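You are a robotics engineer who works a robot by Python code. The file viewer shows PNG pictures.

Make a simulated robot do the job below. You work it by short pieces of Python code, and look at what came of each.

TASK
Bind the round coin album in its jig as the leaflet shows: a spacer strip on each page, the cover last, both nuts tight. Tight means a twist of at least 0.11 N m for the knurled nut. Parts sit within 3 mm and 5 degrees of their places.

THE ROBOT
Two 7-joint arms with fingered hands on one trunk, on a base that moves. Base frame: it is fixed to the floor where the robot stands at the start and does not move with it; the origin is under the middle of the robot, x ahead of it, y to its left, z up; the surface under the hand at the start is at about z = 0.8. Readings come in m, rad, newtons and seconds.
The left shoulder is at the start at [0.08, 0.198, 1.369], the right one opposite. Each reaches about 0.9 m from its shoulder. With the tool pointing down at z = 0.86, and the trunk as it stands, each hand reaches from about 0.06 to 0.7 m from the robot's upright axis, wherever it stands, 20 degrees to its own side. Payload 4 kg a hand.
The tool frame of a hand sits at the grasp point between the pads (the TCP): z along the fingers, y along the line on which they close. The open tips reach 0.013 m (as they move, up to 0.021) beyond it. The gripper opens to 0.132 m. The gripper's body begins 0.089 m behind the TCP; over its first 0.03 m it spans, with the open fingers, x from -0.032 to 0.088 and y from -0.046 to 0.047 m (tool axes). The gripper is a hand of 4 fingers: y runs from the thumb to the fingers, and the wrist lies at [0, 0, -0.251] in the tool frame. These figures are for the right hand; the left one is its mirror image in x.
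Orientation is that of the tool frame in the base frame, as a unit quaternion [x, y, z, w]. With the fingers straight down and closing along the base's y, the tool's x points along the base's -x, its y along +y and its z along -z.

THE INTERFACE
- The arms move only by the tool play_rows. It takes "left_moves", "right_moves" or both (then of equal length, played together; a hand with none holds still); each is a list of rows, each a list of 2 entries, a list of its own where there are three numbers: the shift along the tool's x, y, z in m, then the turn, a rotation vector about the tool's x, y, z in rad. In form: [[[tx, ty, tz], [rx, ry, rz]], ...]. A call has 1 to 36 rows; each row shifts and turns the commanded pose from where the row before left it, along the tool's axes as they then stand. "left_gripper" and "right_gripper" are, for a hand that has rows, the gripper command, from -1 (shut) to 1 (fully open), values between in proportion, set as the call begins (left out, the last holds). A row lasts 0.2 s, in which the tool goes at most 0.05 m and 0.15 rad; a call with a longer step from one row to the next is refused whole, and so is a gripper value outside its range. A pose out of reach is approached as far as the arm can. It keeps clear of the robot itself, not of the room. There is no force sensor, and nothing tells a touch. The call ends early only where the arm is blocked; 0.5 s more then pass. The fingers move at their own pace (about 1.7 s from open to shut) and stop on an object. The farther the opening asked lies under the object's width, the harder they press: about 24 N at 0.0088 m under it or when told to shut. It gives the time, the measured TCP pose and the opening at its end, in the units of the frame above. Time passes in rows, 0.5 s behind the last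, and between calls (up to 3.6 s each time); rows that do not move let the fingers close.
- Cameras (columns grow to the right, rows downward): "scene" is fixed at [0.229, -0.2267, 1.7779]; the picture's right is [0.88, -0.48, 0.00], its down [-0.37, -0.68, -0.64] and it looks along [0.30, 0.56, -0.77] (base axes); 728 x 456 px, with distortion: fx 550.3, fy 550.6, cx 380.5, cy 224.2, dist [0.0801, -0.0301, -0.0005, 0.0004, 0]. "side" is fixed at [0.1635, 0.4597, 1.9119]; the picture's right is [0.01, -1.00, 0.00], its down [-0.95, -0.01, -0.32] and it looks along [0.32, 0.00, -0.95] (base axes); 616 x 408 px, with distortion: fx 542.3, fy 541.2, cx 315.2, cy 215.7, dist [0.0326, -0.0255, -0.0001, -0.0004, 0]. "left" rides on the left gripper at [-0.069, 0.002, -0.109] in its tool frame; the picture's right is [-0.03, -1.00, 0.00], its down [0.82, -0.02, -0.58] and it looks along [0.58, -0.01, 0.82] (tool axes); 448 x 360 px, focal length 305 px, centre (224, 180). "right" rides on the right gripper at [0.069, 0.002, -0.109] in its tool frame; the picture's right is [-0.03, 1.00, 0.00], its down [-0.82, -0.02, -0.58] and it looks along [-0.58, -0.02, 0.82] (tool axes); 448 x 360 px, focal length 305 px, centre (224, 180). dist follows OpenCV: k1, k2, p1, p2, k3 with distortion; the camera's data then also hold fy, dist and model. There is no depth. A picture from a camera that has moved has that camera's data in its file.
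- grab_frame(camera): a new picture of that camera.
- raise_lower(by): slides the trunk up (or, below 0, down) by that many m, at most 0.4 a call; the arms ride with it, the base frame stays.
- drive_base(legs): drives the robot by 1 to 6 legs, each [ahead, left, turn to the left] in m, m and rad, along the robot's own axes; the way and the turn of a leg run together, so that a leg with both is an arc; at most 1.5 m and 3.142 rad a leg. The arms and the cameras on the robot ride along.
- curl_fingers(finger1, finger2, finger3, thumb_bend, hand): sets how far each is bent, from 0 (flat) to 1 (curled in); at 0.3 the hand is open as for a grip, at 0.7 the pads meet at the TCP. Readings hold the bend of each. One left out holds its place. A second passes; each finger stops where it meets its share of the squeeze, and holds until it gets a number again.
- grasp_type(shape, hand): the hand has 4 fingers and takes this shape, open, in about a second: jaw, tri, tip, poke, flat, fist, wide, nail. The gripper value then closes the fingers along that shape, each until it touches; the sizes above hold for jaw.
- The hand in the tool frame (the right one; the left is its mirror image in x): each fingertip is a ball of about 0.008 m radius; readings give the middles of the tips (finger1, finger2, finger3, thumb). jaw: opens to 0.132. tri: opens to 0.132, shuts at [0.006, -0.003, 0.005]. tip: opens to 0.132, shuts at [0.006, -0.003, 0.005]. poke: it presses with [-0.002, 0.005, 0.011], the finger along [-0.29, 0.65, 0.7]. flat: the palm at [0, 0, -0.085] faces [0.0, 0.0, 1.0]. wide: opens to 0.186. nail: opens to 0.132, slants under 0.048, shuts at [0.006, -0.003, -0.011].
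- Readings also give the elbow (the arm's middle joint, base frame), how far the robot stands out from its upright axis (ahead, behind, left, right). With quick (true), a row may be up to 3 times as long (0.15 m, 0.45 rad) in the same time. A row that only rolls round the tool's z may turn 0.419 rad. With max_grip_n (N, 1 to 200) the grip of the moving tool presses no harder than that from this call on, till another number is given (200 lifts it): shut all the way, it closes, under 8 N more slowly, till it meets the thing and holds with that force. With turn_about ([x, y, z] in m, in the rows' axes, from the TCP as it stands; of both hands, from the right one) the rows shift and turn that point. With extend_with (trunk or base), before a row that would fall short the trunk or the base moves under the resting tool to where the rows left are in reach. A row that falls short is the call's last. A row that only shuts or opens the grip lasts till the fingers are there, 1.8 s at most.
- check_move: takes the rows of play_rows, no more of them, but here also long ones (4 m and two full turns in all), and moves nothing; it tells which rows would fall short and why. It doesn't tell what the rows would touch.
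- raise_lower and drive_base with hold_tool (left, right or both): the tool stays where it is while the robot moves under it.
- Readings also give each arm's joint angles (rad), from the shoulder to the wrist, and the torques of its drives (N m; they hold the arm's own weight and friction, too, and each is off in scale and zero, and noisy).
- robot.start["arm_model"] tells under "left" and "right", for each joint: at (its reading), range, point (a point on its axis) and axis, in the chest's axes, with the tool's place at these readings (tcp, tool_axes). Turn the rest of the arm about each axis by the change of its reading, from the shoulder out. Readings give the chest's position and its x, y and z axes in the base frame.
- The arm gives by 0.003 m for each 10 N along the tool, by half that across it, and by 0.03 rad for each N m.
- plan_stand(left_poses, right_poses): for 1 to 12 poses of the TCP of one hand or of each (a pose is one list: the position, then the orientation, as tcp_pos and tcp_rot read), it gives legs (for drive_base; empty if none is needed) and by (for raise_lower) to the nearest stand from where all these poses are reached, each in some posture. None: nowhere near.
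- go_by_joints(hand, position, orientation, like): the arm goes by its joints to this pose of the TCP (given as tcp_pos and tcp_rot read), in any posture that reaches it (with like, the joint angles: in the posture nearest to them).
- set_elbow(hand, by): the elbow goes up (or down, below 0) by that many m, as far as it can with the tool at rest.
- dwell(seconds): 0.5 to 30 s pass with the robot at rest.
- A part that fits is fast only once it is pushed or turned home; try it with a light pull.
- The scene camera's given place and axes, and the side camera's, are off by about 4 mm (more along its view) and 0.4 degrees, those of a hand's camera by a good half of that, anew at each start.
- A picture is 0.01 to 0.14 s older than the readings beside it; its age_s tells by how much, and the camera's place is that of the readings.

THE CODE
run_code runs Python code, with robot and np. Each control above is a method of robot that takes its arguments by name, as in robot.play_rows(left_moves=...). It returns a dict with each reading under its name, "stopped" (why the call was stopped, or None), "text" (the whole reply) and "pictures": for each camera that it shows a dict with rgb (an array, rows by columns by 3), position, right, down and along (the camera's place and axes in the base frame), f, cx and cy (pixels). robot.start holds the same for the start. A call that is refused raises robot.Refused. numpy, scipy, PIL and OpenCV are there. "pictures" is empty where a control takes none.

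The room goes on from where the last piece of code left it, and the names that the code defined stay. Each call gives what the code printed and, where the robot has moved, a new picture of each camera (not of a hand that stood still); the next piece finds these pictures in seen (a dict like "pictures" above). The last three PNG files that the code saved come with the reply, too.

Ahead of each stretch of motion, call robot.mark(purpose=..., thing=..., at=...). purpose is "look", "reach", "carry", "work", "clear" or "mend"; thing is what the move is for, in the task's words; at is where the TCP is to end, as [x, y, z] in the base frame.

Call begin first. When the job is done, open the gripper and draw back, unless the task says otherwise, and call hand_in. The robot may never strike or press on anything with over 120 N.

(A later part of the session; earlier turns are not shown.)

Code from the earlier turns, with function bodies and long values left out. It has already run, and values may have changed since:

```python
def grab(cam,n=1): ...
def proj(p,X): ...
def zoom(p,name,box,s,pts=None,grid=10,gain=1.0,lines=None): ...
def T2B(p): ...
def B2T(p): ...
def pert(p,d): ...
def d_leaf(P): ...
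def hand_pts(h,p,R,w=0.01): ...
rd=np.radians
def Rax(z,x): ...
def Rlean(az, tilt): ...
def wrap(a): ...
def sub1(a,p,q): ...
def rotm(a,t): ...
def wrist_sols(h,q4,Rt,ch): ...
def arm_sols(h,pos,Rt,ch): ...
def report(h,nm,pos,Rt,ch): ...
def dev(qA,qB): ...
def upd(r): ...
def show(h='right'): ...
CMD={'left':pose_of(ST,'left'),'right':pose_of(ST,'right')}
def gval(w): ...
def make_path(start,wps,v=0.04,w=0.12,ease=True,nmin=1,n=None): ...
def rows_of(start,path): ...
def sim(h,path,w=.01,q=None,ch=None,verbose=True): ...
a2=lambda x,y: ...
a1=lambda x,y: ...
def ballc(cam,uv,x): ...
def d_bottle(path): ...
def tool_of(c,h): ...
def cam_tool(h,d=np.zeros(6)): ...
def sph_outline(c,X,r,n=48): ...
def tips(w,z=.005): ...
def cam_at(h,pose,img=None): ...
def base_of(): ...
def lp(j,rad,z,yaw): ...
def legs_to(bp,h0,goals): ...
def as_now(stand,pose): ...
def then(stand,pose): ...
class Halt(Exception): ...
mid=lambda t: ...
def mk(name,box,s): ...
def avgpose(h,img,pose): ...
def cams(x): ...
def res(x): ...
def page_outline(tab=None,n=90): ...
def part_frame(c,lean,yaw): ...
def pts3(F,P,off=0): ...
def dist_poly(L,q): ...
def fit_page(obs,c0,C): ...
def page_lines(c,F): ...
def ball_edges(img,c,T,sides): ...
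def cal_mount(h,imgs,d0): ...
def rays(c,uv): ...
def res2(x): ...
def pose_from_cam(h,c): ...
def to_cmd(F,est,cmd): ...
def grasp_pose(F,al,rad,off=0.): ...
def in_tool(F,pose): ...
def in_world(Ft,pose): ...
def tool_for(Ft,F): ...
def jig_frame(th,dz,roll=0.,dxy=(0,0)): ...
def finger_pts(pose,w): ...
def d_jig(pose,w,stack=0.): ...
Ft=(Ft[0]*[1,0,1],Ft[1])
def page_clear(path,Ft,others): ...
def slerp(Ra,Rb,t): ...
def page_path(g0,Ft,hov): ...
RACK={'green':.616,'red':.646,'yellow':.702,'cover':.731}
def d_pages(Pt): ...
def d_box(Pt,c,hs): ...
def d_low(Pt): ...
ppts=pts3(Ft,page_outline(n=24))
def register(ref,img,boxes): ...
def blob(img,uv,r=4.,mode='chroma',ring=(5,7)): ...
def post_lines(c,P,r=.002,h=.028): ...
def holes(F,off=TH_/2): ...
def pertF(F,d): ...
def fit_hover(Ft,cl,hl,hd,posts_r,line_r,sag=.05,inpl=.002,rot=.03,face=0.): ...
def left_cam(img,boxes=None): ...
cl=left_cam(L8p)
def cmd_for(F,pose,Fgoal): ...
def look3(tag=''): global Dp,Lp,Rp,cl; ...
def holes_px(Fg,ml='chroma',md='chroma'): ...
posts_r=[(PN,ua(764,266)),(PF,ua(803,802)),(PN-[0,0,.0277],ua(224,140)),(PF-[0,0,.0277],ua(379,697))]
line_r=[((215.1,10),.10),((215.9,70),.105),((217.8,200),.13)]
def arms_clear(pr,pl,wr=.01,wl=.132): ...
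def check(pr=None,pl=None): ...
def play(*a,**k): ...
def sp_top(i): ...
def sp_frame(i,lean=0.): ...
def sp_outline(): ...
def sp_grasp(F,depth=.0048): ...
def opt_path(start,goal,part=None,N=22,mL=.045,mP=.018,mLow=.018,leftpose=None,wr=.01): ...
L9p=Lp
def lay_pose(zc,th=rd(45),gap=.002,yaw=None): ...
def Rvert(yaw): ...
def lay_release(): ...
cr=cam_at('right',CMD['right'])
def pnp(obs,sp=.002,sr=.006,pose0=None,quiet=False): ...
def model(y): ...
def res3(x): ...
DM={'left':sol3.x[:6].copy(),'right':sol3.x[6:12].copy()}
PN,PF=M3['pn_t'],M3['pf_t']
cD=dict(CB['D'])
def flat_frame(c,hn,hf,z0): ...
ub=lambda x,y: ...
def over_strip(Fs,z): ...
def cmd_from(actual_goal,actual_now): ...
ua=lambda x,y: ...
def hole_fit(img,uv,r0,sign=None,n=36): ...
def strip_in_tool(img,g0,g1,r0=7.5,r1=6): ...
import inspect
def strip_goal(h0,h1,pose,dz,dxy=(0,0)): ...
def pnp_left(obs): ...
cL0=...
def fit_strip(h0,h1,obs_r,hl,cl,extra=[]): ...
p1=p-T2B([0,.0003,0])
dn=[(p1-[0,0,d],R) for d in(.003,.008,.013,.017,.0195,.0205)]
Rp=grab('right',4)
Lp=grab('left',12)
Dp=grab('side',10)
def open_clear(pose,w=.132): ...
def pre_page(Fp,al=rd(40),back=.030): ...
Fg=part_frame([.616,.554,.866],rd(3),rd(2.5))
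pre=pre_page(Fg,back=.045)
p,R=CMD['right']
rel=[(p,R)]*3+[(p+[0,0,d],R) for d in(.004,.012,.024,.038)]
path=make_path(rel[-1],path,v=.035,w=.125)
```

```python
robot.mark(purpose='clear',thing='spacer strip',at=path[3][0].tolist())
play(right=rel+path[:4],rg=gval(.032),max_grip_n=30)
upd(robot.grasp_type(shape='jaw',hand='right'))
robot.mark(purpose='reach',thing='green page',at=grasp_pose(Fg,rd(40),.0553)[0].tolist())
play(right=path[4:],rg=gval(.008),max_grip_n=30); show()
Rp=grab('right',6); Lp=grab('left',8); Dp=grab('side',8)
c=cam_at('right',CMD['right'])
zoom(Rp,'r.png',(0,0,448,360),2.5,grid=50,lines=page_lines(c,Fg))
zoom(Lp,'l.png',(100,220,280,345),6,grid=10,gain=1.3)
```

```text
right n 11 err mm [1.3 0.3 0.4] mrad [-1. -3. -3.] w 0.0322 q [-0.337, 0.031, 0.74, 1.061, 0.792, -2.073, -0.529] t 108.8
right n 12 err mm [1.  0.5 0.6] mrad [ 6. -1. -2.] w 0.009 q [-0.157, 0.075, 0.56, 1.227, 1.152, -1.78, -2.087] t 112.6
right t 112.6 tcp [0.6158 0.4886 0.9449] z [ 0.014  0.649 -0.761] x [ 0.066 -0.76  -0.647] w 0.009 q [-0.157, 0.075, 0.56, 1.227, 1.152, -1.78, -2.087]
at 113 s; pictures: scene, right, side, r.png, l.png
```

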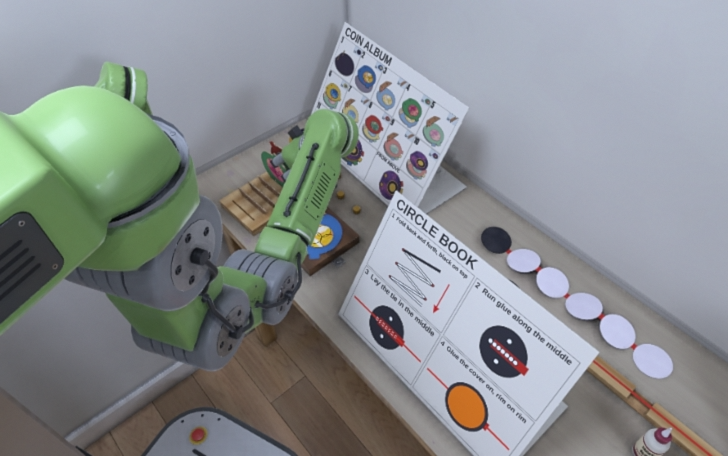

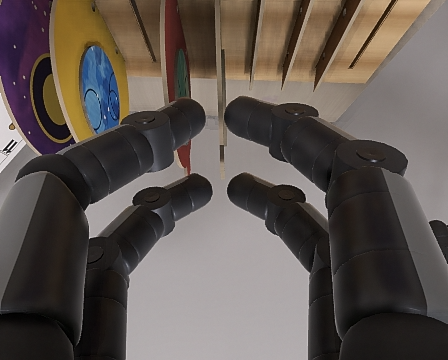

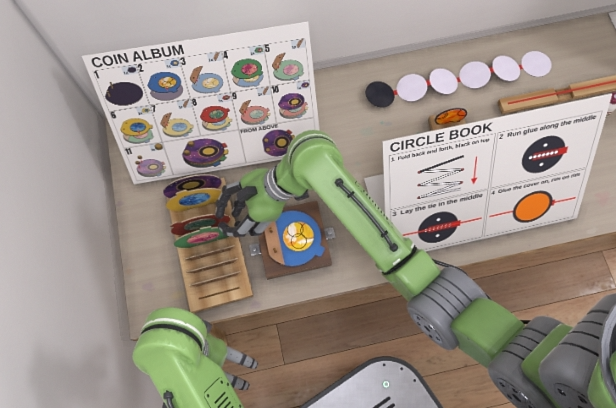

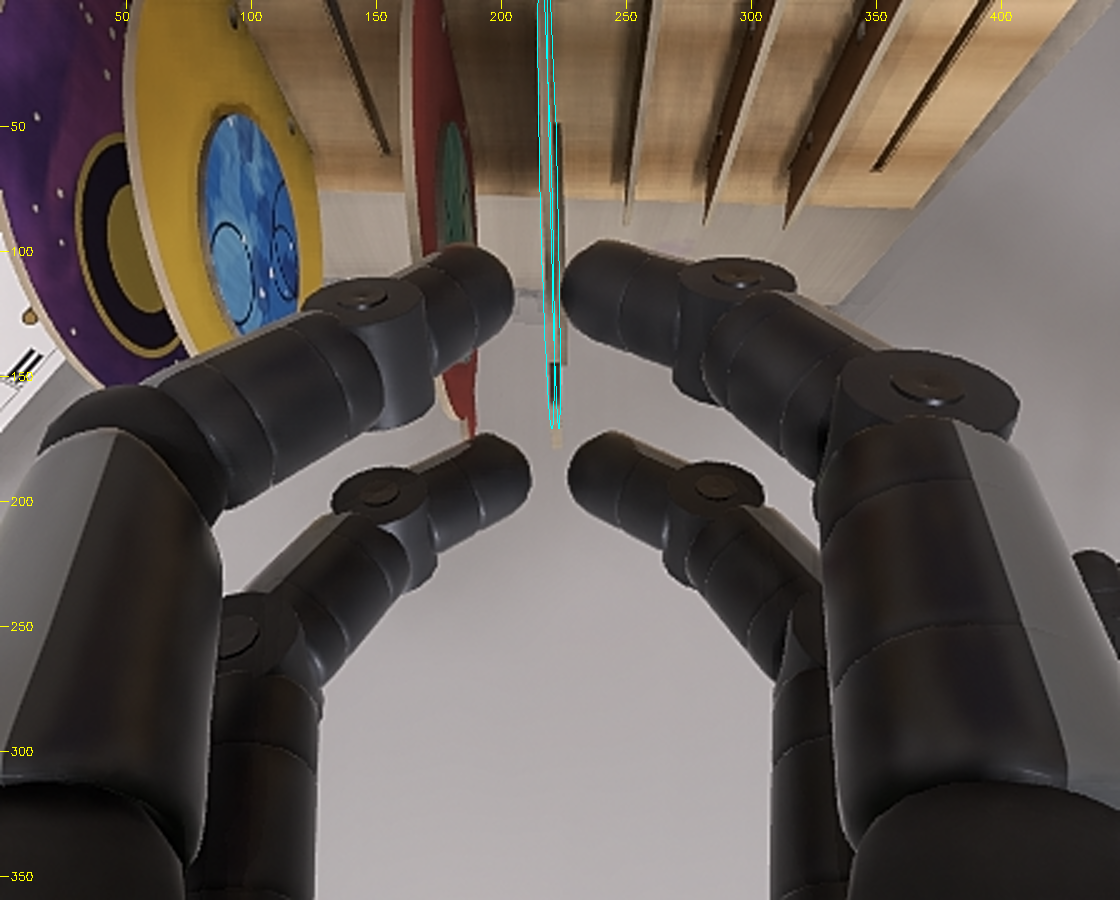

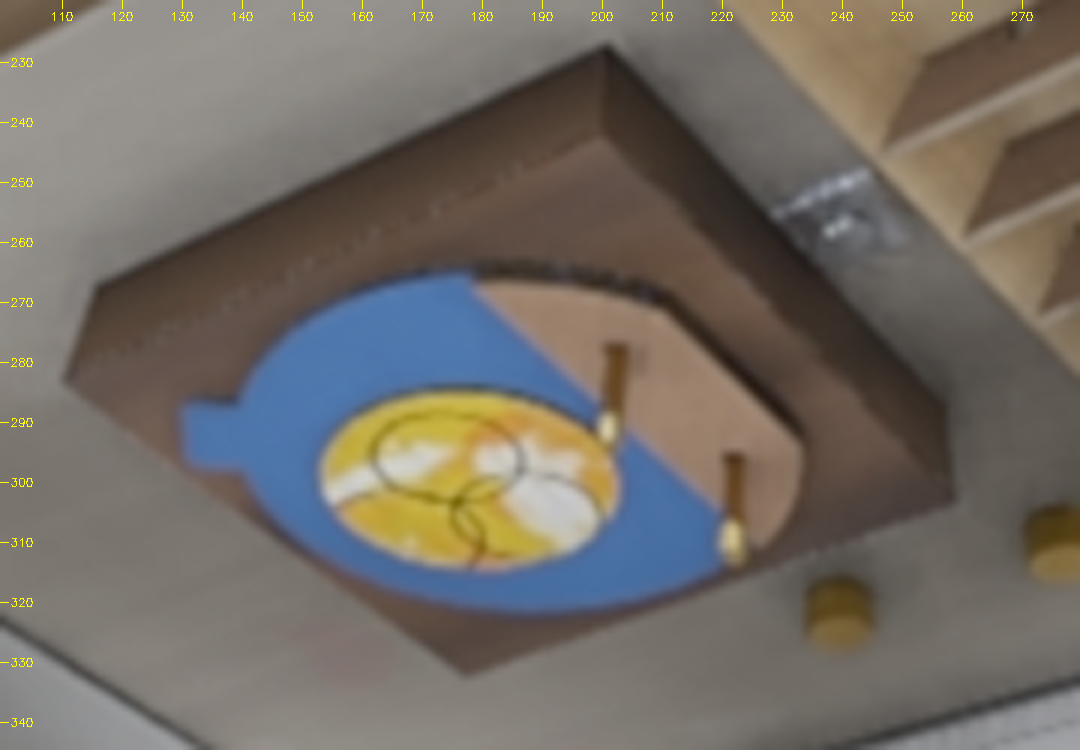

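```python
zoom(Rp,'r.png',(190,0,250,200),6,grid=10,gain=1.3)
zoom(Lp,'l.png',(260,220,380,360),7,grid=10,gain=1.3,lines=page_lines(cL0,Fg))
A=Rp['avg']
for v in(5,20,40,70,90,135,155,168,175): print(v,np.round(A[v-1:v+2,212:230].mean((0,2))).astype(int))
ct=cam_tool('right',DM['right'])
Fgt=in_tool(Fg,CMD['right']); P=pts3(Fgt,page_outline()); uv=proj(ct,P)
for P_,uv_ in list(zip(P,uv))[::4]: print(np.round(P_,4),np.round(uv_,1))
```

```text
5 [ 46  45  61  98  91  91  92  84  87 104 100 102 105 107 111 110 111 109]
20 [ 34  33  27 106 108 104 104 111  64  79  81  83  85  88  89  89  89  88]
40 [ 43  42  37  58 129 115 114 118  98  82 114 113 117 113 112 112 113 111]
70 [ 69  70  69  67  83 128 120 120 127  92  50  54  46 120 121 120 120 118]
90 [150 150 150 153 160 118 104 108 113 121  66  88  79  78 171 156 153 152]
135 [144 145 144 145 145 145 145 140 136 136 141 111 116 116 107 148 144 144]
155 [146 146 146 147 147 146 151 149  46  55  56  48 148 149 145 146 146 146]
168 [145 145 146 147 147 146 146 145 148 147 148 149 142 146 146 147 148 147]
175 [146 146 146 147 147 146 146 147 145 153 150 150 151 144 146 148 148 148]
[0.0552 0.     0.1258] [218.2 -10. ]
[0.0592 0.     0.112 ] [217.6 -16.2]
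[0.0598 0.     0.0976] [217.1 -16.2]
[0.057  0.     0.0836] [216.7  -8.7]
[0.0509 0.     0.0705] [216.6   6.8]
[0.0419 0.     0.0593] [216.7  29.7]
[0.0305 0.     0.0506] [217.1  57.7]
[0.0173 0.     0.0448] [217.8  87.4]
[0.0031 0.     0.0424] [218.6 115.3]
[-0.0112  0.      0.0433] [219.5 138.6]
[-0.0249  0.      0.0477] [220.3 155.7]
[-0.0372  0.      0.0552] [221.  166.3]
[-0.0473  0.      0.0654] [221.5 170.7]
[-0.0547  0.      0.0777] [222. 170.]
[-0.059   0.      0.0914] [222.2 164.9]
[-0.0599  0.      0.1058] [222.4 156.5]
[-0.0574  0.      0.1199] [222.4 145.4]
[-0.0515  0.      0.133 ] [222.4 132.4]
[-0.0427  0.      0.1444] [222.2 117.7]
[-0.0315  0.      0.1534] [222.  101.9]
[-0.0184  0.      0.1594] [221.7  85.2]
[-0.0043  0.      0.1621] [221.2  67.9]
[0.0101 0.     0.1614] [220.8  50.5]
at 113 s; pictures: r.png, l.png
```

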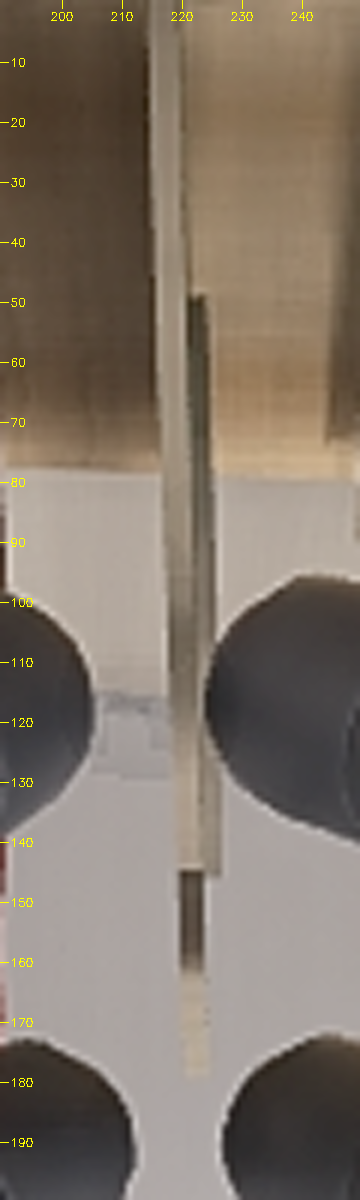

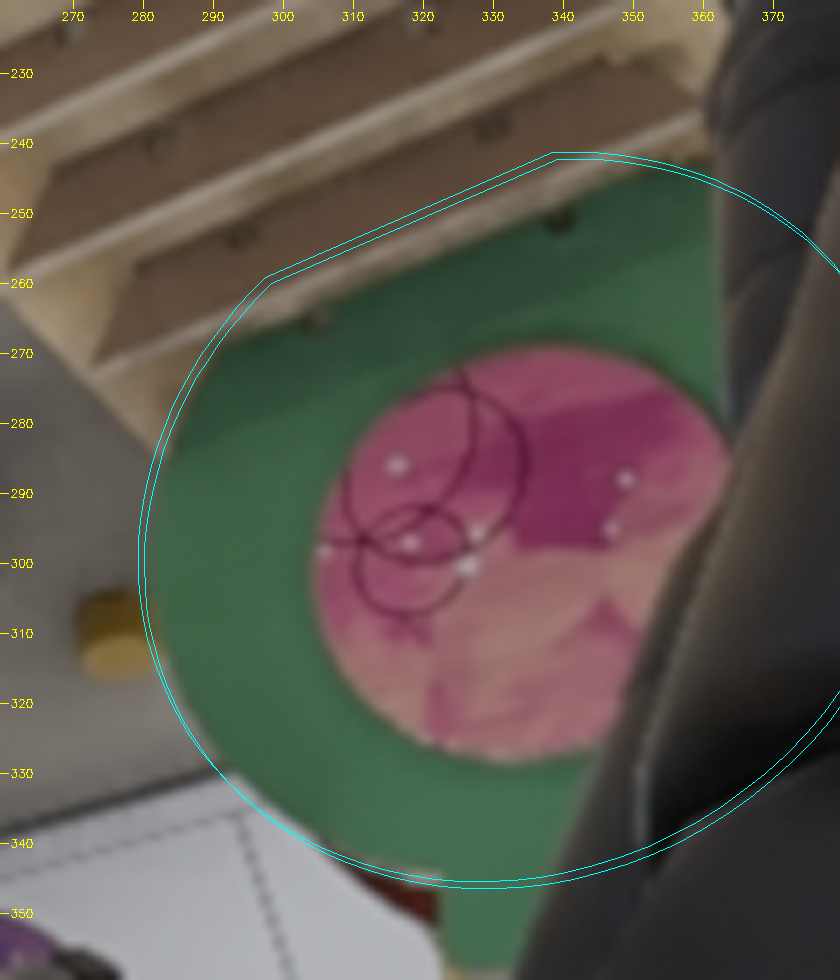

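```python
Fg=(Fg[0]+Fg[1][:,1]*.0006,Fg[1]); gp=grasp_pose(Fg,rd(40),.0553,.0002)
play(right=make_path(CMD['right'],[gp],v=.013))
play(right=[gp]*4,rg=-1,max_grip_n=16); show()
Rp=grab('right',6); Lp=grab('left',8)
zoom(Rp,'r.png',(100,0,350,230),4,grid=20,gain=1.3)
zoom(Lp,'l.png',(260,220,380,360),7,grid=10,gain=1.3,lines=page_lines(cL0,Fg))
```

```text
right n 5 err mm [ 0.6  0.2 -0.3] mrad [ 4.  2. -1.] w 0.009 q [-0.213, 0.154, 0.464, 1.133, 1.073, -1.623, -2.173] t 114.1
right n 4 err mm [1.  1.4 0.4] mrad [ 4.  2. -1.] w 0.0013 q [-0.215, 0.154, 0.464, 1.134, 1.072, -1.621, -2.169] t 115.3
right t 115.3 tcp [0.6155 0.5185 0.9102] z [ 0.011  0.647 -0.762] x [ 0.065 -0.761 -0.645] w 0.0013 q [-0.215, 0.154, 0.464, 1.134, 1.072, -1.621, -2.169]
at 115 s; pictures: scene, right, side, r.png, l.png
```

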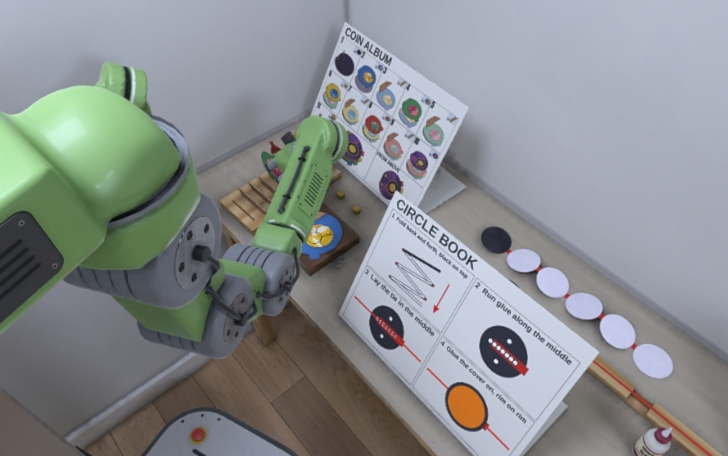

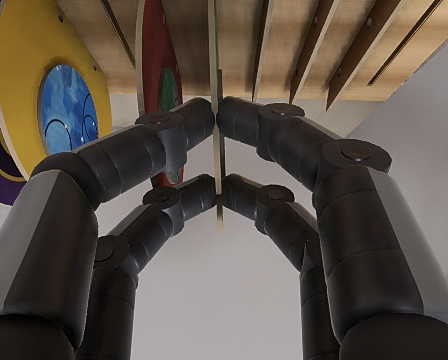

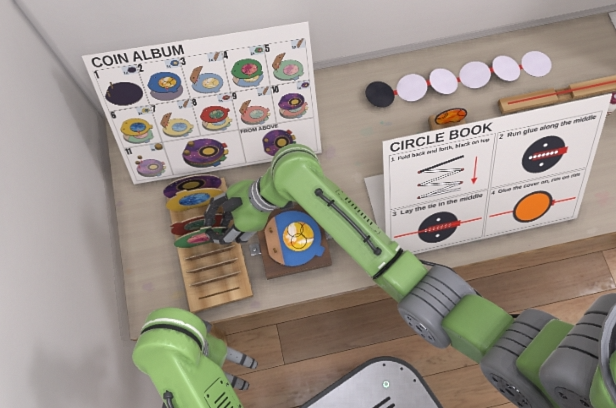

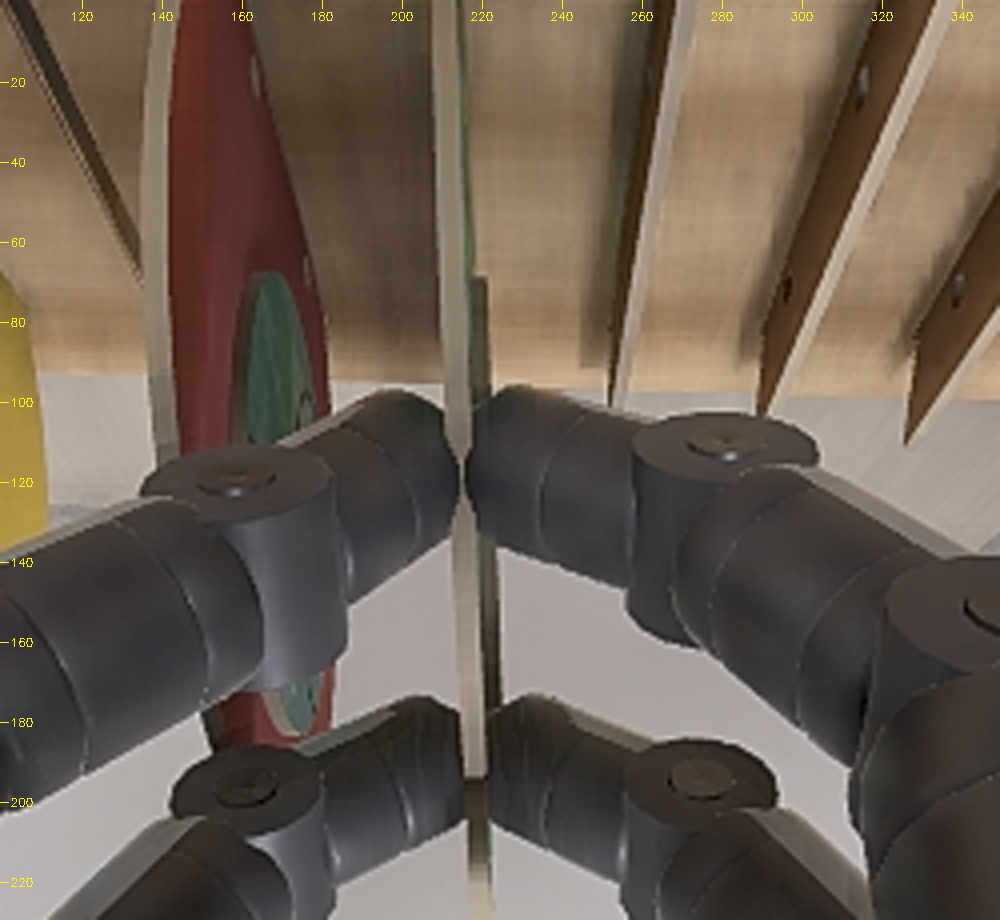

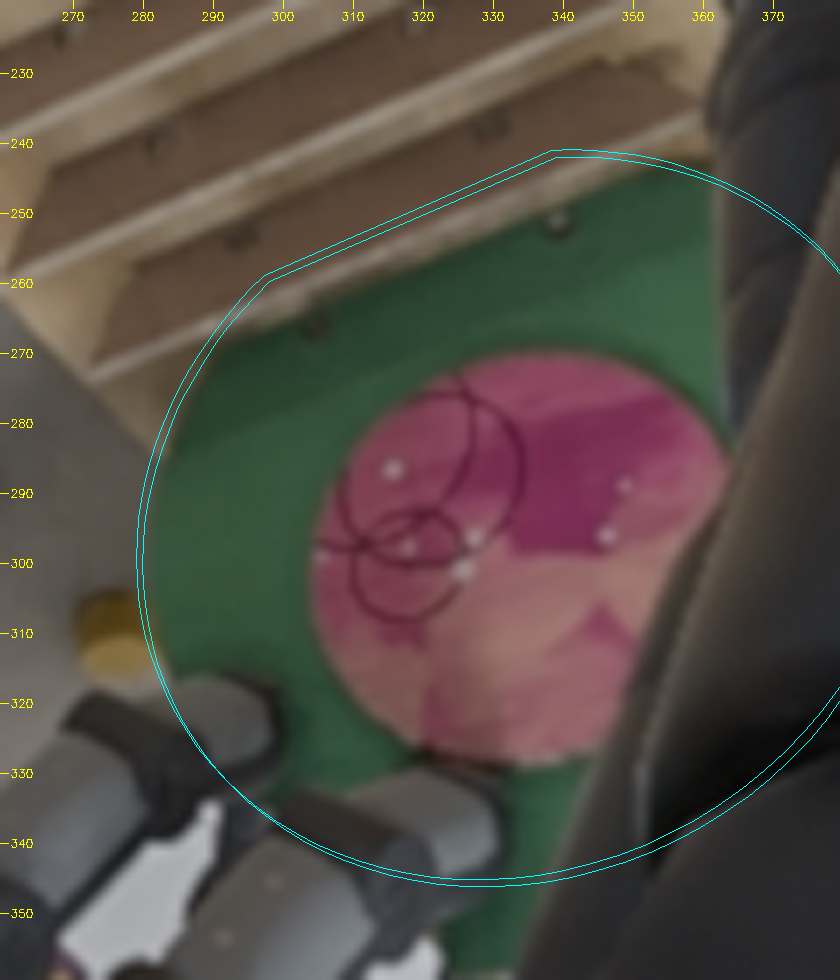

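```python
def left_cam(img,boxes=None):
    o=register(L9p,img,boxes or [(100,222,200,262),(190,215,225,250),(95,262,128,300),(232,310,248,330)]); print('left reg',np.round(o,2).tolist())
    ok=o[:,2]<.75; d=np.median(o[ok,:2],0) if ok.any() else np.zeros(2); c=dict(cL0); c['cx']+=d[0]; c['cy']+=d[1]; return c
def carry_page(Fp,name,dz=.012,dxy=(0,0)):
    global Ft,ppts
    Ft=in_tool(Fp,CMD['right']); Ft=(Ft[0]*[1,0,1],Ft[1]); ppts=pts3(Ft,page_outline(n=24))
    RACK.pop(name,None); p,R=CMD['right']; a,n,s=Fp[1].T
    up=[(p-s*.008,R),(p-s*.02,R),(p-s*.04+a*.012,R)]
    hov=tool_for(Ft,jig_frame(rd(16),dz,rd(1.2),dxy)); hov2=(hov[0]+[0,0,.008],hov[1])
    pa=opt_path(up[-1],hov2,ppts,mLow=.02)
    return up+make_path(up[-1],pa+[hov],v=.03,w=.125)
path=carry_page(Fg,'green')
print(len(path)); print(np.round([np.r_[B2T(q[0]),B2T(in_world(Ft,q)[0])] for q in path],3))
ok=check(path); arms_clear(path,[CMD['left']])
```

```text
short [-0.0078  0.      0.0001 -0.134   0.    ] min [0.053 0.018 0.013 0.174 0.01 ]
21
[[0.614 0.517 0.918 0.615 0.554 0.874]
 [0.613 0.517 0.93  0.614 0.554 0.886]
 [0.613 0.505 0.95  0.614 0.542 0.906]
 [0.611 0.502 0.952 0.612 0.54  0.91 ]
 [0.606 0.495 0.956 0.609 0.536 0.915]
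 [0.6   0.488 0.956 0.605 0.531 0.918]
 [0.594 0.48  0.955 0.601 0.524 0.919]
 [0.588 0.471 0.952 0.597 0.517 0.918]
 [0.583 0.463 0.948 0.593 0.509 0.917]
 [0.577 0.453 0.944 0.59  0.501 0.914]
 [0.572 0.444 0.939 0.587 0.492 0.912]
 [0.568 0.434 0.935 0.584 0.483 0.909]
 [0.564 0.424 0.931 0.583 0.473 0.907]
 [0.561 0.414 0.927 0.582 0.463 0.905]
 [0.559 0.403 0.923 0.581 0.452 0.904]
 [0.556 0.392 0.92  0.582 0.441 0.902]
 [0.555 0.381 0.916 0.582 0.428 0.9  ]
 [0.553 0.369 0.911 0.584 0.415 0.897]
 [0.551 0.357 0.906 0.585 0.402 0.892]
 [0.55  0.343 0.9   0.586 0.385 0.887]
 [0.549 0.342 0.89  0.586 0.383 0.877]]
every row is in reach
right rows 21 ik err 0.0001 leaflet clr 0.050 q end [ 0.07 -0.63  0.34  1.6   1.72 -0.64 -1.7 ] qmin [-0.22 -0.65  0.34  1.14  1.07 -1.76 -2.15] qmax [ 0.08  0.16  0.58  1.62  1.72 -0.64 -1.64]
arm to arm 0.170 left q [-0.04 -0.89  1.5   1.29  2.2   2.45 -0.27]
at 115 s; pictures: scene, side
```

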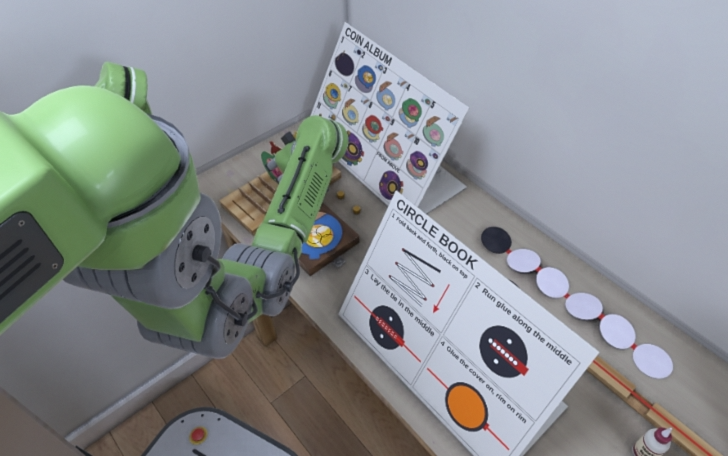

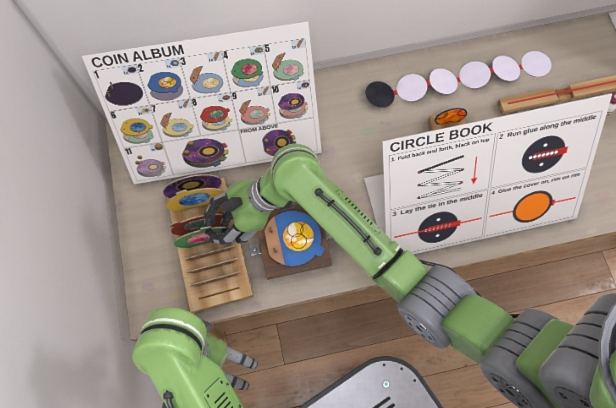

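```python
robot.mark(purpose='carry',thing='green page',at=path[-1][0].tolist())
play(right=path); show()
def view_hover(F=None):
    global cr
    F=F or in_world(Ft,CMD['right']); cr=cam_at('right',CMD['right']); H=holes(F)
    zoom(Rp,'r.png',(150,0,270,120),8,grid=10,gain=1.3,lines=post_lines(cr,PN)[:1]+post_lines(cr,PF)[:1])
    zoom(Lp,'l.png',(180,270,245,335),14,grid=5,gain=1.4,pts=proj(cl,H))
    zoom(Dp,'d.png',(250,210,300,265),16,grid=5,gain=1.2,pts=proj(cD,H))
    print('pred left',np.round(proj(cl,H),1).tolist(),'side',np.round(proj(cD,H),1).tolist(),'posts r',np.round(proj(cr,[PN,PF]),1).tolist())
look3(); view_hover()
```

```text
right n 21 err mm [ 1.  -0.9  0.2] mrad [ 3.  1. -0.] w 0.0013 q [0.077, -0.63, 0.339, 1.602, 1.726, -0.656, -1.696] t 120.0
right t 120.0 tcp [0.5504 0.3407 0.89  ] z [ 0.646  0.73  -0.223] x [-0.763  0.626 -0.159] w 0.0013 q [0.077, -0.63, 0.339, 1.602, 1.726, -0.656, -1.696]
left reg [[0.48, -0.38, 0.18], [0.17, -0.13, 0.32], [0.29, -0.44, 0.7], [3.71, -0.64, 1.08]]
pred left [[201.0, 304.3], [222.2, 321.7]] side [[273.0, 246.6], [268.7, 226.3]] posts r [[195.4, 19.9], [203.6, 68.9]]
at 120 s; pictures: scene, right, side, r.png, l.png, d.png
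```

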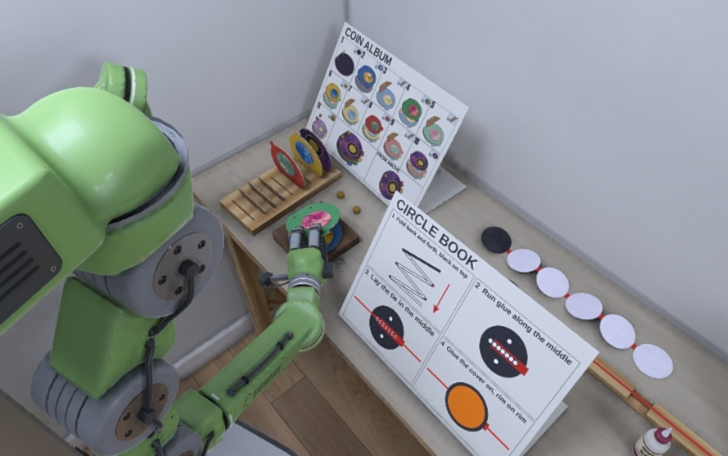

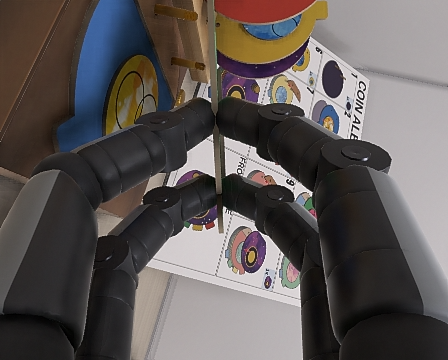

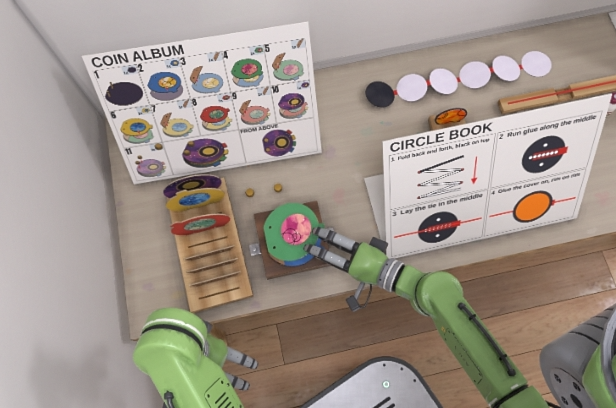

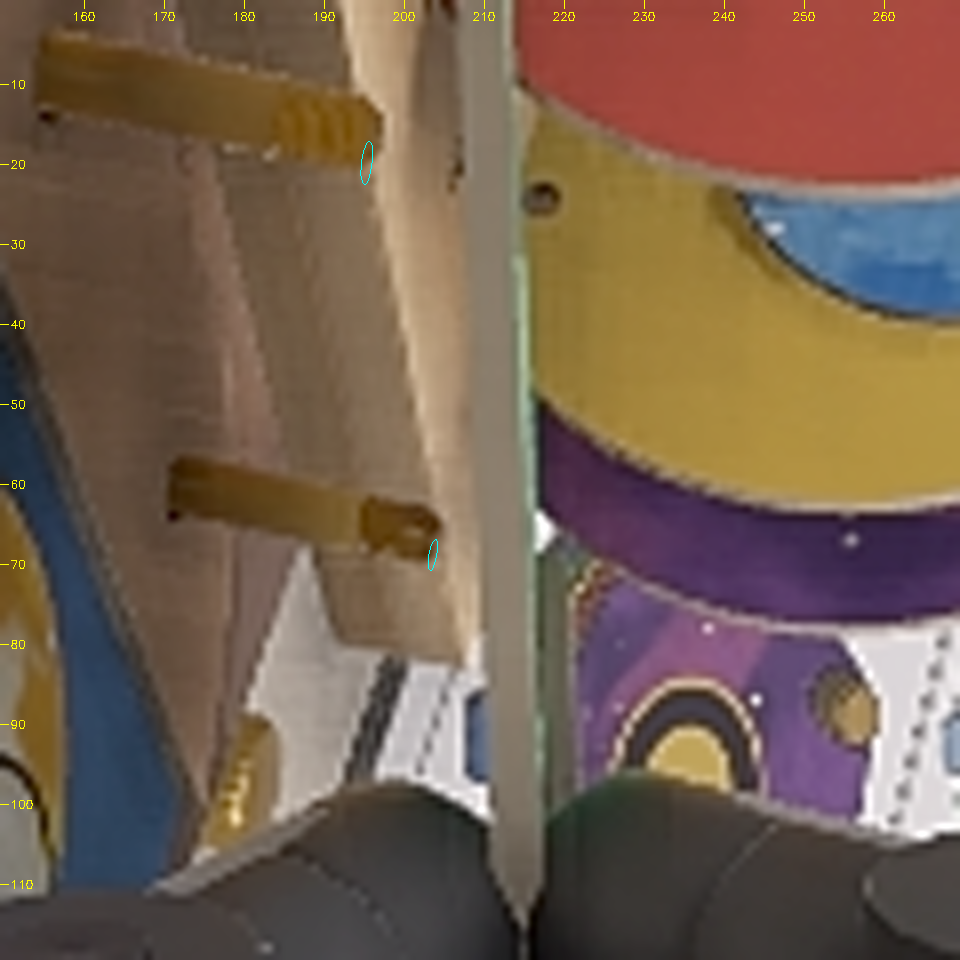

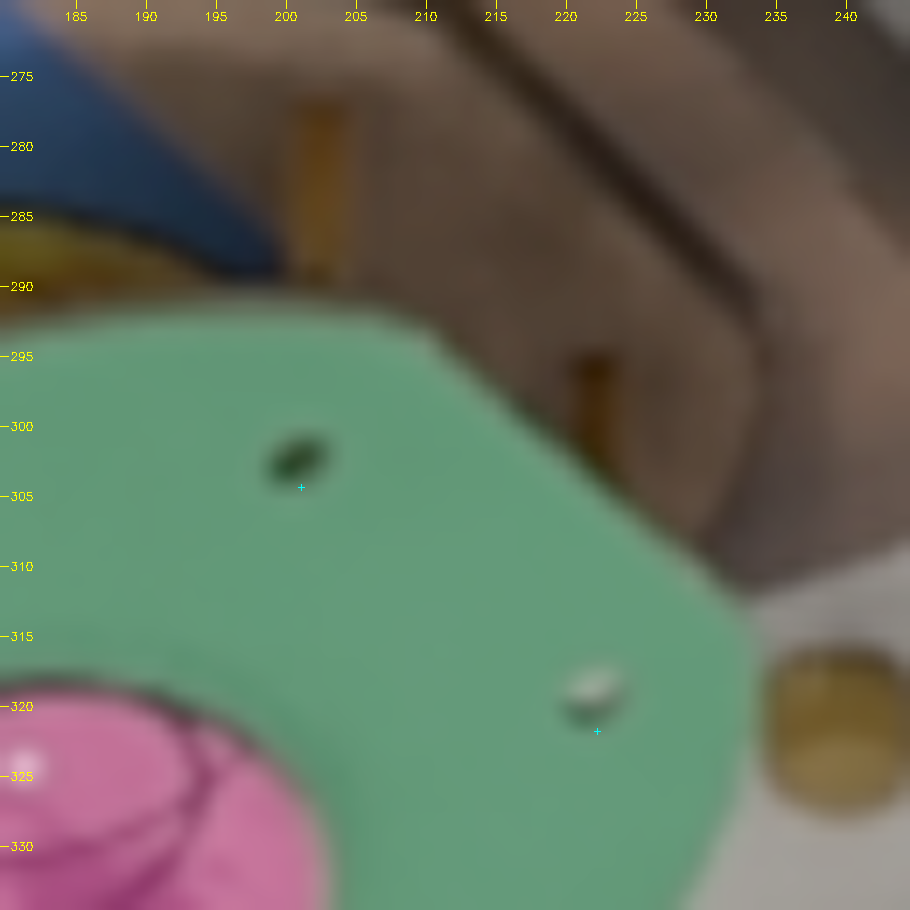

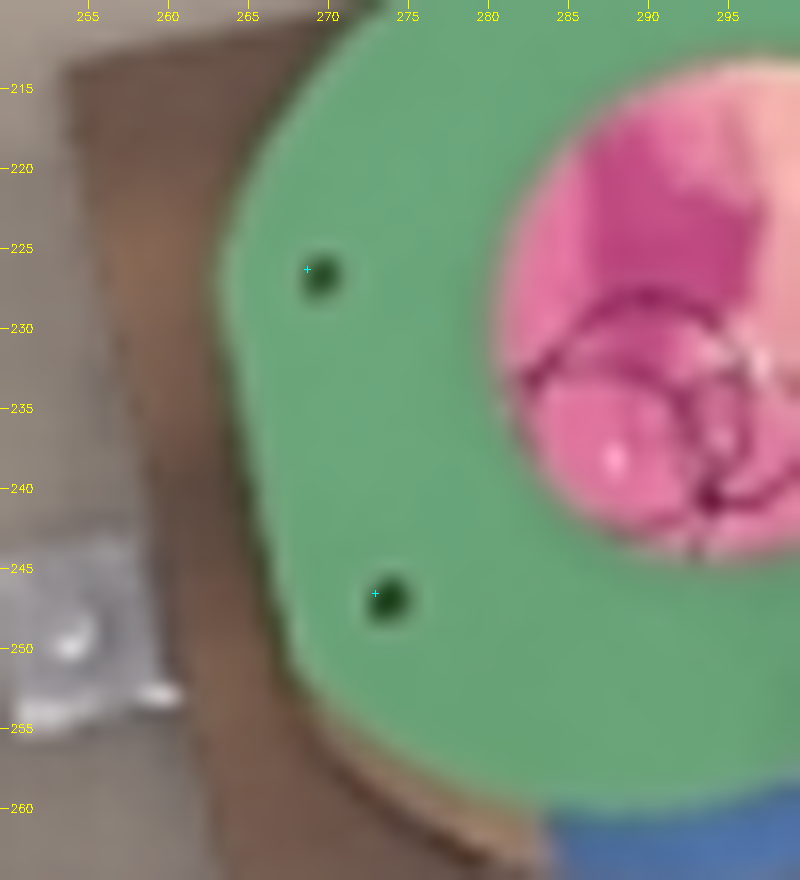

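```python
print(line_r,posts_r)
def rim_depth(row,Ft):
    ct=cam_tool('right',DM['right']); P=pts3(Ft,page_outline(n=360)); uv=proj(ct,P); d=np.linalg.norm(P-ct['position'],axis=1)
    i=np.nonzero(np.abs(uv[:,1]-row)<2.5)[0]; return float(d[i].min())
print([rim_depth(r,Ft) for r in(10,70,200)])
A=Rp['avg']
for v in(10,30,70,90,186,205): print(v,np.round(A[v-1:v+2,205:226].mean((0,2))).astype(int))
hl=[blob(Lp,(200.8,302.5),r=3.5,ring=(5,7))[0],blob(Lp,(222,319.3),r=3.5,ring=(5,7))[0]]
hd=[blob(Dp,(273.8,247),r=2.5,mode='dark',ring=(3.2,4.5))[0],blob(Dp,(269.6,226.7),r=2.5,mode='dark',ring=(3.2,4.5))[0]]
print(hl,hd)
posts_r=[(PN,(196.8,16.5)),(PF,(204.3,66.3))]
line_r=[((210.6,10),rim_depth(10,Ft)),((212.6,70),rim_depth(70,Ft)),((218.7,200),rim_depth(200,Ft))]
F,pose,Ft2=fit_hover(Ft,cl,hl,hd,posts_r,line_r,face=.003)
```

```text
[((215.1, 10), 0.1), ((215.9, 70), 0.105), ((217.8, 200), 0.13)] [(array([0.4461, 0.5468, 0.8545]), array([209.    ,  23.7273])), (array([0.4887, 0.557 , 0.8545]), array([212.5455,  72.4545])), (array([0.4461, 0.5468, 0.8268]), array([159.9091,  12.2727])), (array([0.4887, 0.557 , 0.8268]), array([174.    ,  62.9091]))]
[0.14036939773289045, 0.12386584040889688, 0.14171360929946067]
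10 [ 67  65  83 100  96  96  96  95 101  92  54  65  67  71  70  69  72  72  72  73  73]
30 [108 106 102  97  96  97  98  97  96 103  86  74  77  78  76  78  78  78  81  83  86]
70 [111 144 138 134 130  96 102 103 104 104 103 113  50  58  61  73  76  60  84  73  60]
90 [188 186 212  66  74  92 102  97  96  96  95  97 111  61  63  65  73  90  85  75  82]
186 [ 21  21  21  20  19  18  23  20  21  13  14 122  94  92  93  98  76  10  17  18  15]
205 [40 43 34 31 30 27 25 24 25 42 61 85 29 31 31 31 36 21 62 55 27]
[array([200.8921, 302.3707]), array([222.1384, 319.1678])] [array([273.8214, 247.0726]), array([269.6041, 226.8524])]
fit [ 0.7 -0.3  0.6] [ 1.5  0.5 -0.4] tool [ 1.  -1.3 -0.4] [-1. -1. -1.] res [-1.2 -0.6 -1.4 -1.5 -1.7 -0.1 -2.1 -0.7 -0.4  0.   0.5  0.2 -0.1 -0.1 -0.  -0.3]
holes - tips mm [ 0.13 -1.    9.41] [ 0.18 -0.79  7.95] tilt 17.5 roll 1.9
at 120 s; pictures: none, as the robot has not moved
```

```python
tg=cmd_for(F,pose,jig_frame(rd(17),.0035,rd(1.2),(0,.0002))); print(B2T(tg[0]-CMD['right'][0]))
play(right=make_path(CMD['right'],[tg],n=3)); Ft=Ft2
look3(); view_hover(in_world(Ft2,(pose[0]+tg[0]-path[-1][0],tg[1]@path[-1][1].T@pose[1])))
```

```text
[-0.0009  0.0011 -0.0063]
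right n 3 err mm [ 0.7 -0.3  0.8] mrad [ 3.  3. -4.] w 0.0013 q [0.054, -0.607, 0.302, 1.592, 1.796, -0.625, -1.778] t 121.0
left reg [[0.66, -0.41, 0.18], [0.21, -0.1, 0.32], [0.4, -0.52, 0.73], [3.63, -0.62, 1.08]]
pred left [[201.8, 297.5], [222.5, 315.0]] side [[273.2, 247.7], [268.9, 227.6]] posts r [[204.3, 23.8], [210.1, 71.8]]
at 121 s; pictures: scene, right, side, r.png, l.png, d.png
```

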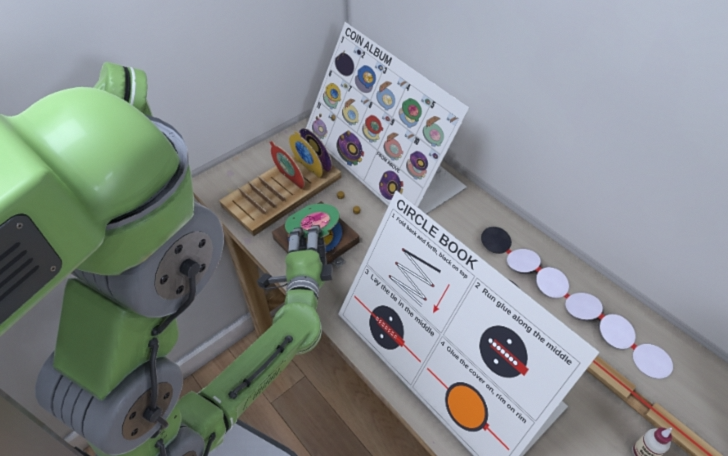

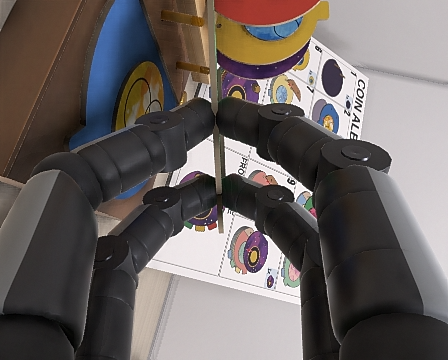

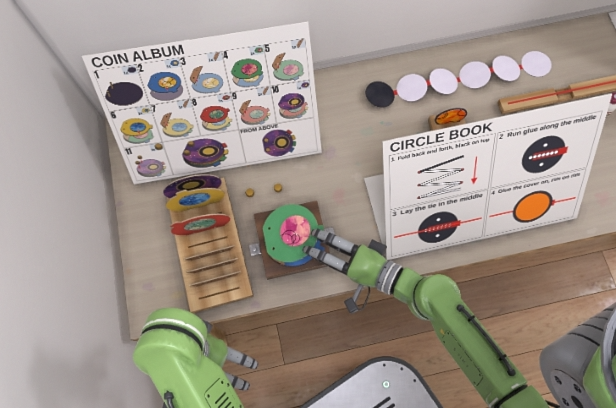

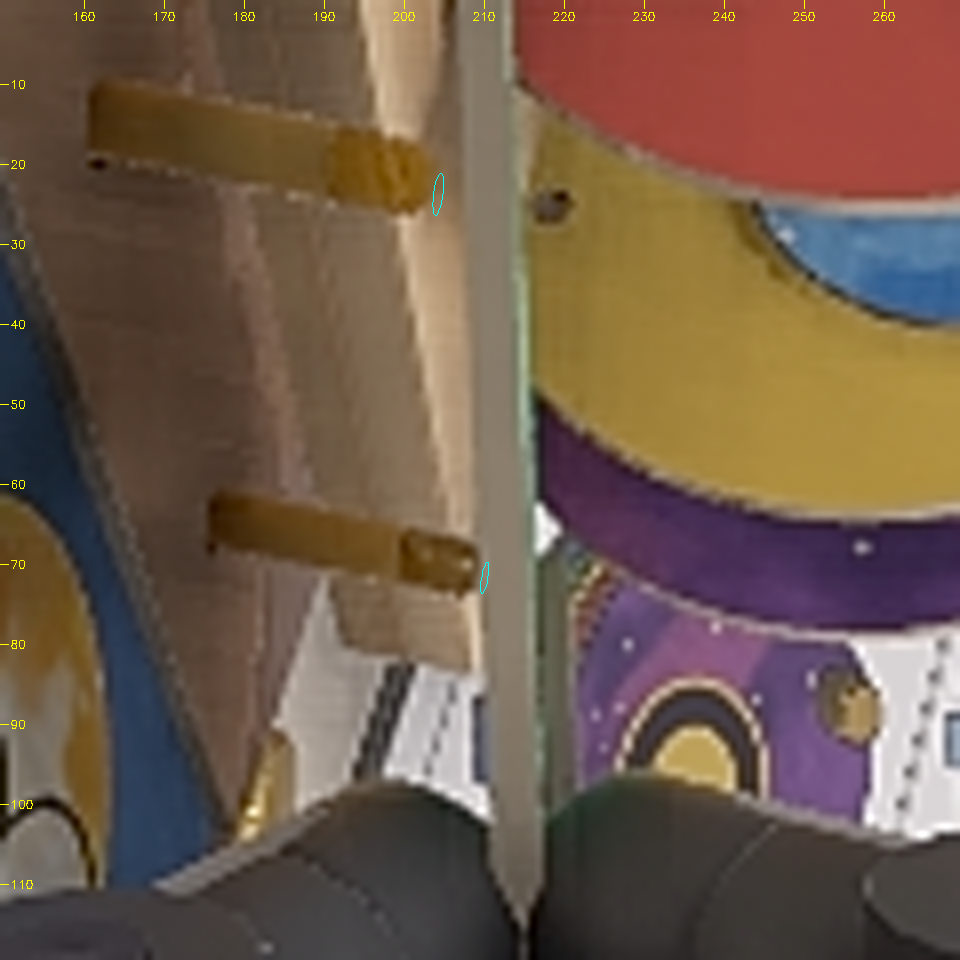

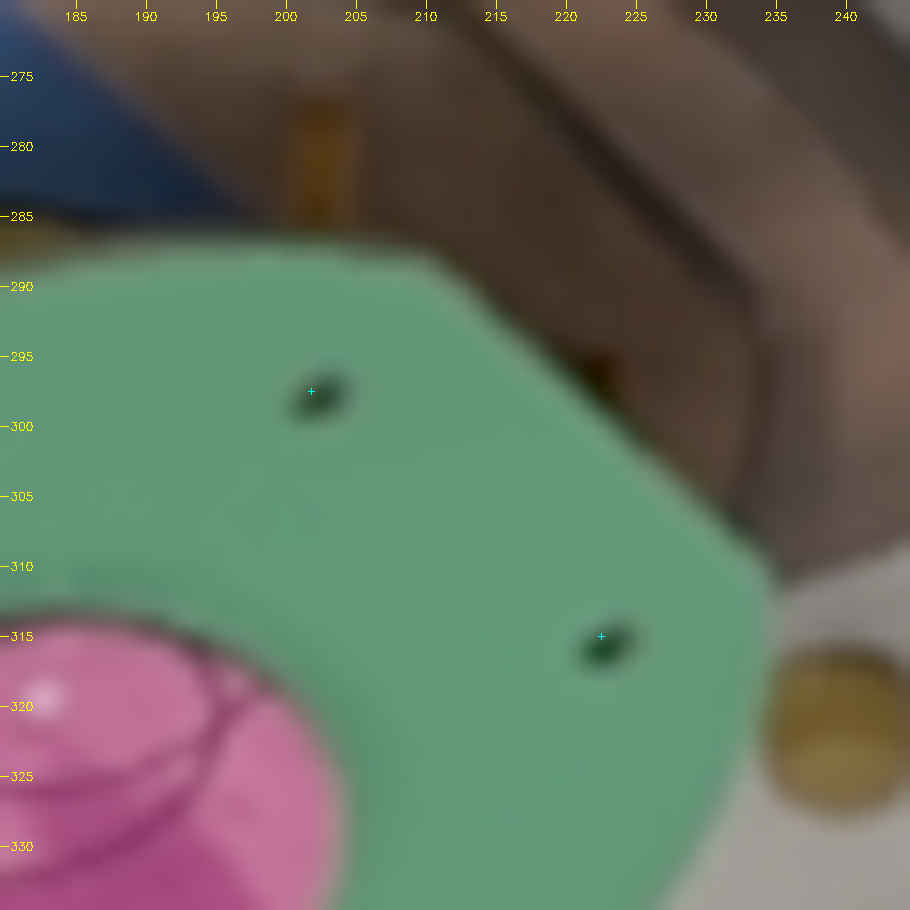

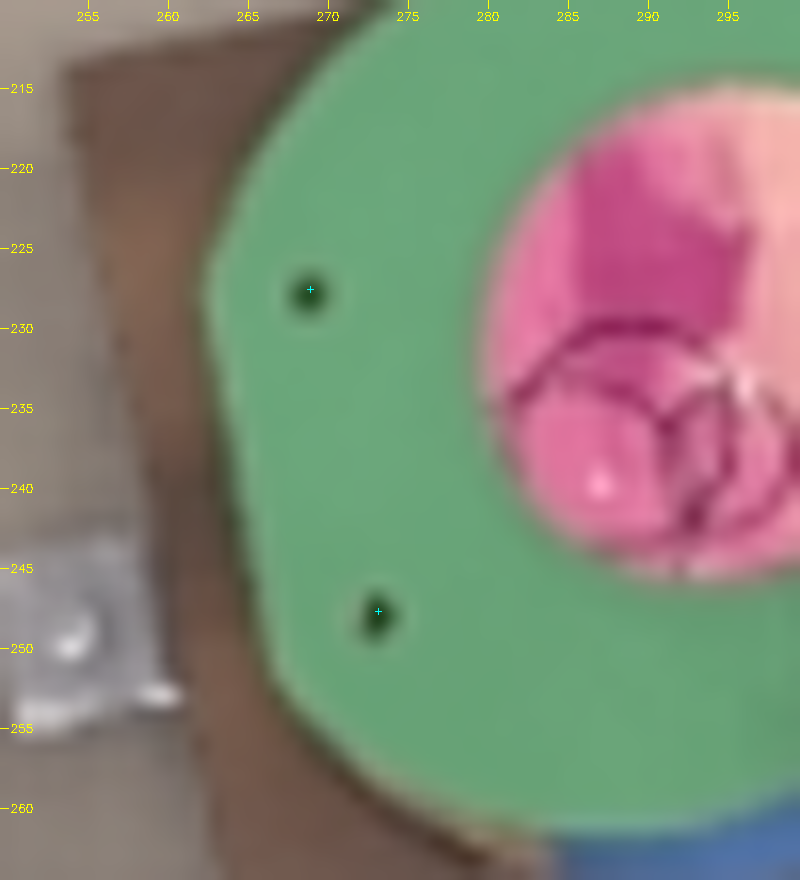

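```python
def meas_hover(gl,gd,pr,lr,face=.003,md='dark'):
    global hl,hd,F,pose,Ft2
    hl=[None if g is None else blob(Lp,g,r=3.5,ring=(5,7))[0] for g in gl]
    hd=[None if g is None else blob(Dp,g,r=2.5,mode=md,ring=(3.2,4.5))[0] for g in gd]
    print('hl',hl,'hd',hd)
    F,pose,Ft2=fit_hover(Ft,cl,hl,hd,[(P,uv) for P,uv in zip((PN,PF),pr) if uv is not None],[((u,r),rim_depth(r,Ft)) for u,r in zip(lr,(10,70,200))],face=face,sag=.02)
meas_hover([(202.4,298),(222.8,315.8)],[(273.1,248),(268.8,227.9)],[(203,21.6),(209.3,70.8)],[210.6,212.6,218.7])
print(blob(Dp,(273.1,248),r=2.5,ring=(3.2,4.5)),blob(Dp,(268.8,227.9),r=2.5,ring=(3.2,4.5)))
```

```text
hl [array([202.5409, 297.9042]), array([223.3366, 315.6445])] hd [array([273.1551, 248.0882]), array([268.8012, 227.9409])]
fit [ 0.2 -0.  -0.5] [-0.1 -0.1 -0.1] tool [ 1.2 -0.2  0.5] [ 0. -0.  1.] res [-1.5  0.  -2.1 -1.2 -1.6 -0.7 -1.8 -1.   0.4  0.5 -0.2 -0.6  0.1  0.2 -0.1 -0.1]
holes - tips mm [-0.46  1.15  5.11] [-0.4   1.19  4.26] tilt 16.9 roll 1.2
(array([272.7333, 248.155 ]), 4.611734376120889) (array([268.7897, 227.8771]), 3.7133885248623386)
at 121 s; pictures: none, as the robot has not moved
```

```python
prev=CMD['right']; tg=(prev[0]+T2B([.0004,-.0010,-.0025]),prev[1])
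play(right=make_path(prev,[tg],n=2)); Ft=Ft2
look3(); view_hover(in_world(Ft2,(pose[0]+tg[0]-prev[0],pose[1])))
```

```text
right n 2 err mm [ 1.1  0.8 -0. ] mrad [ 3.  3. -4.] w 0.0014 q [0.058, -0.6, 0.295, 1.587, 1.806, -0.628, -1.791] t 121.6
left reg [[0.89, -0.49, 0.18], [0.21, -0.08, 0.32], [0.52, -0.74, 0.82], [3.84, -0.63, 1.08]]
pred left [[201.9, 296.5], [222.6, 314.1]] side [[273.3, 247.9], [269.0, 227.8]] posts r [[209.1, 22.6], [214.0, 70.9]]
at 122 s; pictures: scene, side, r.png, l.png, d.png
```

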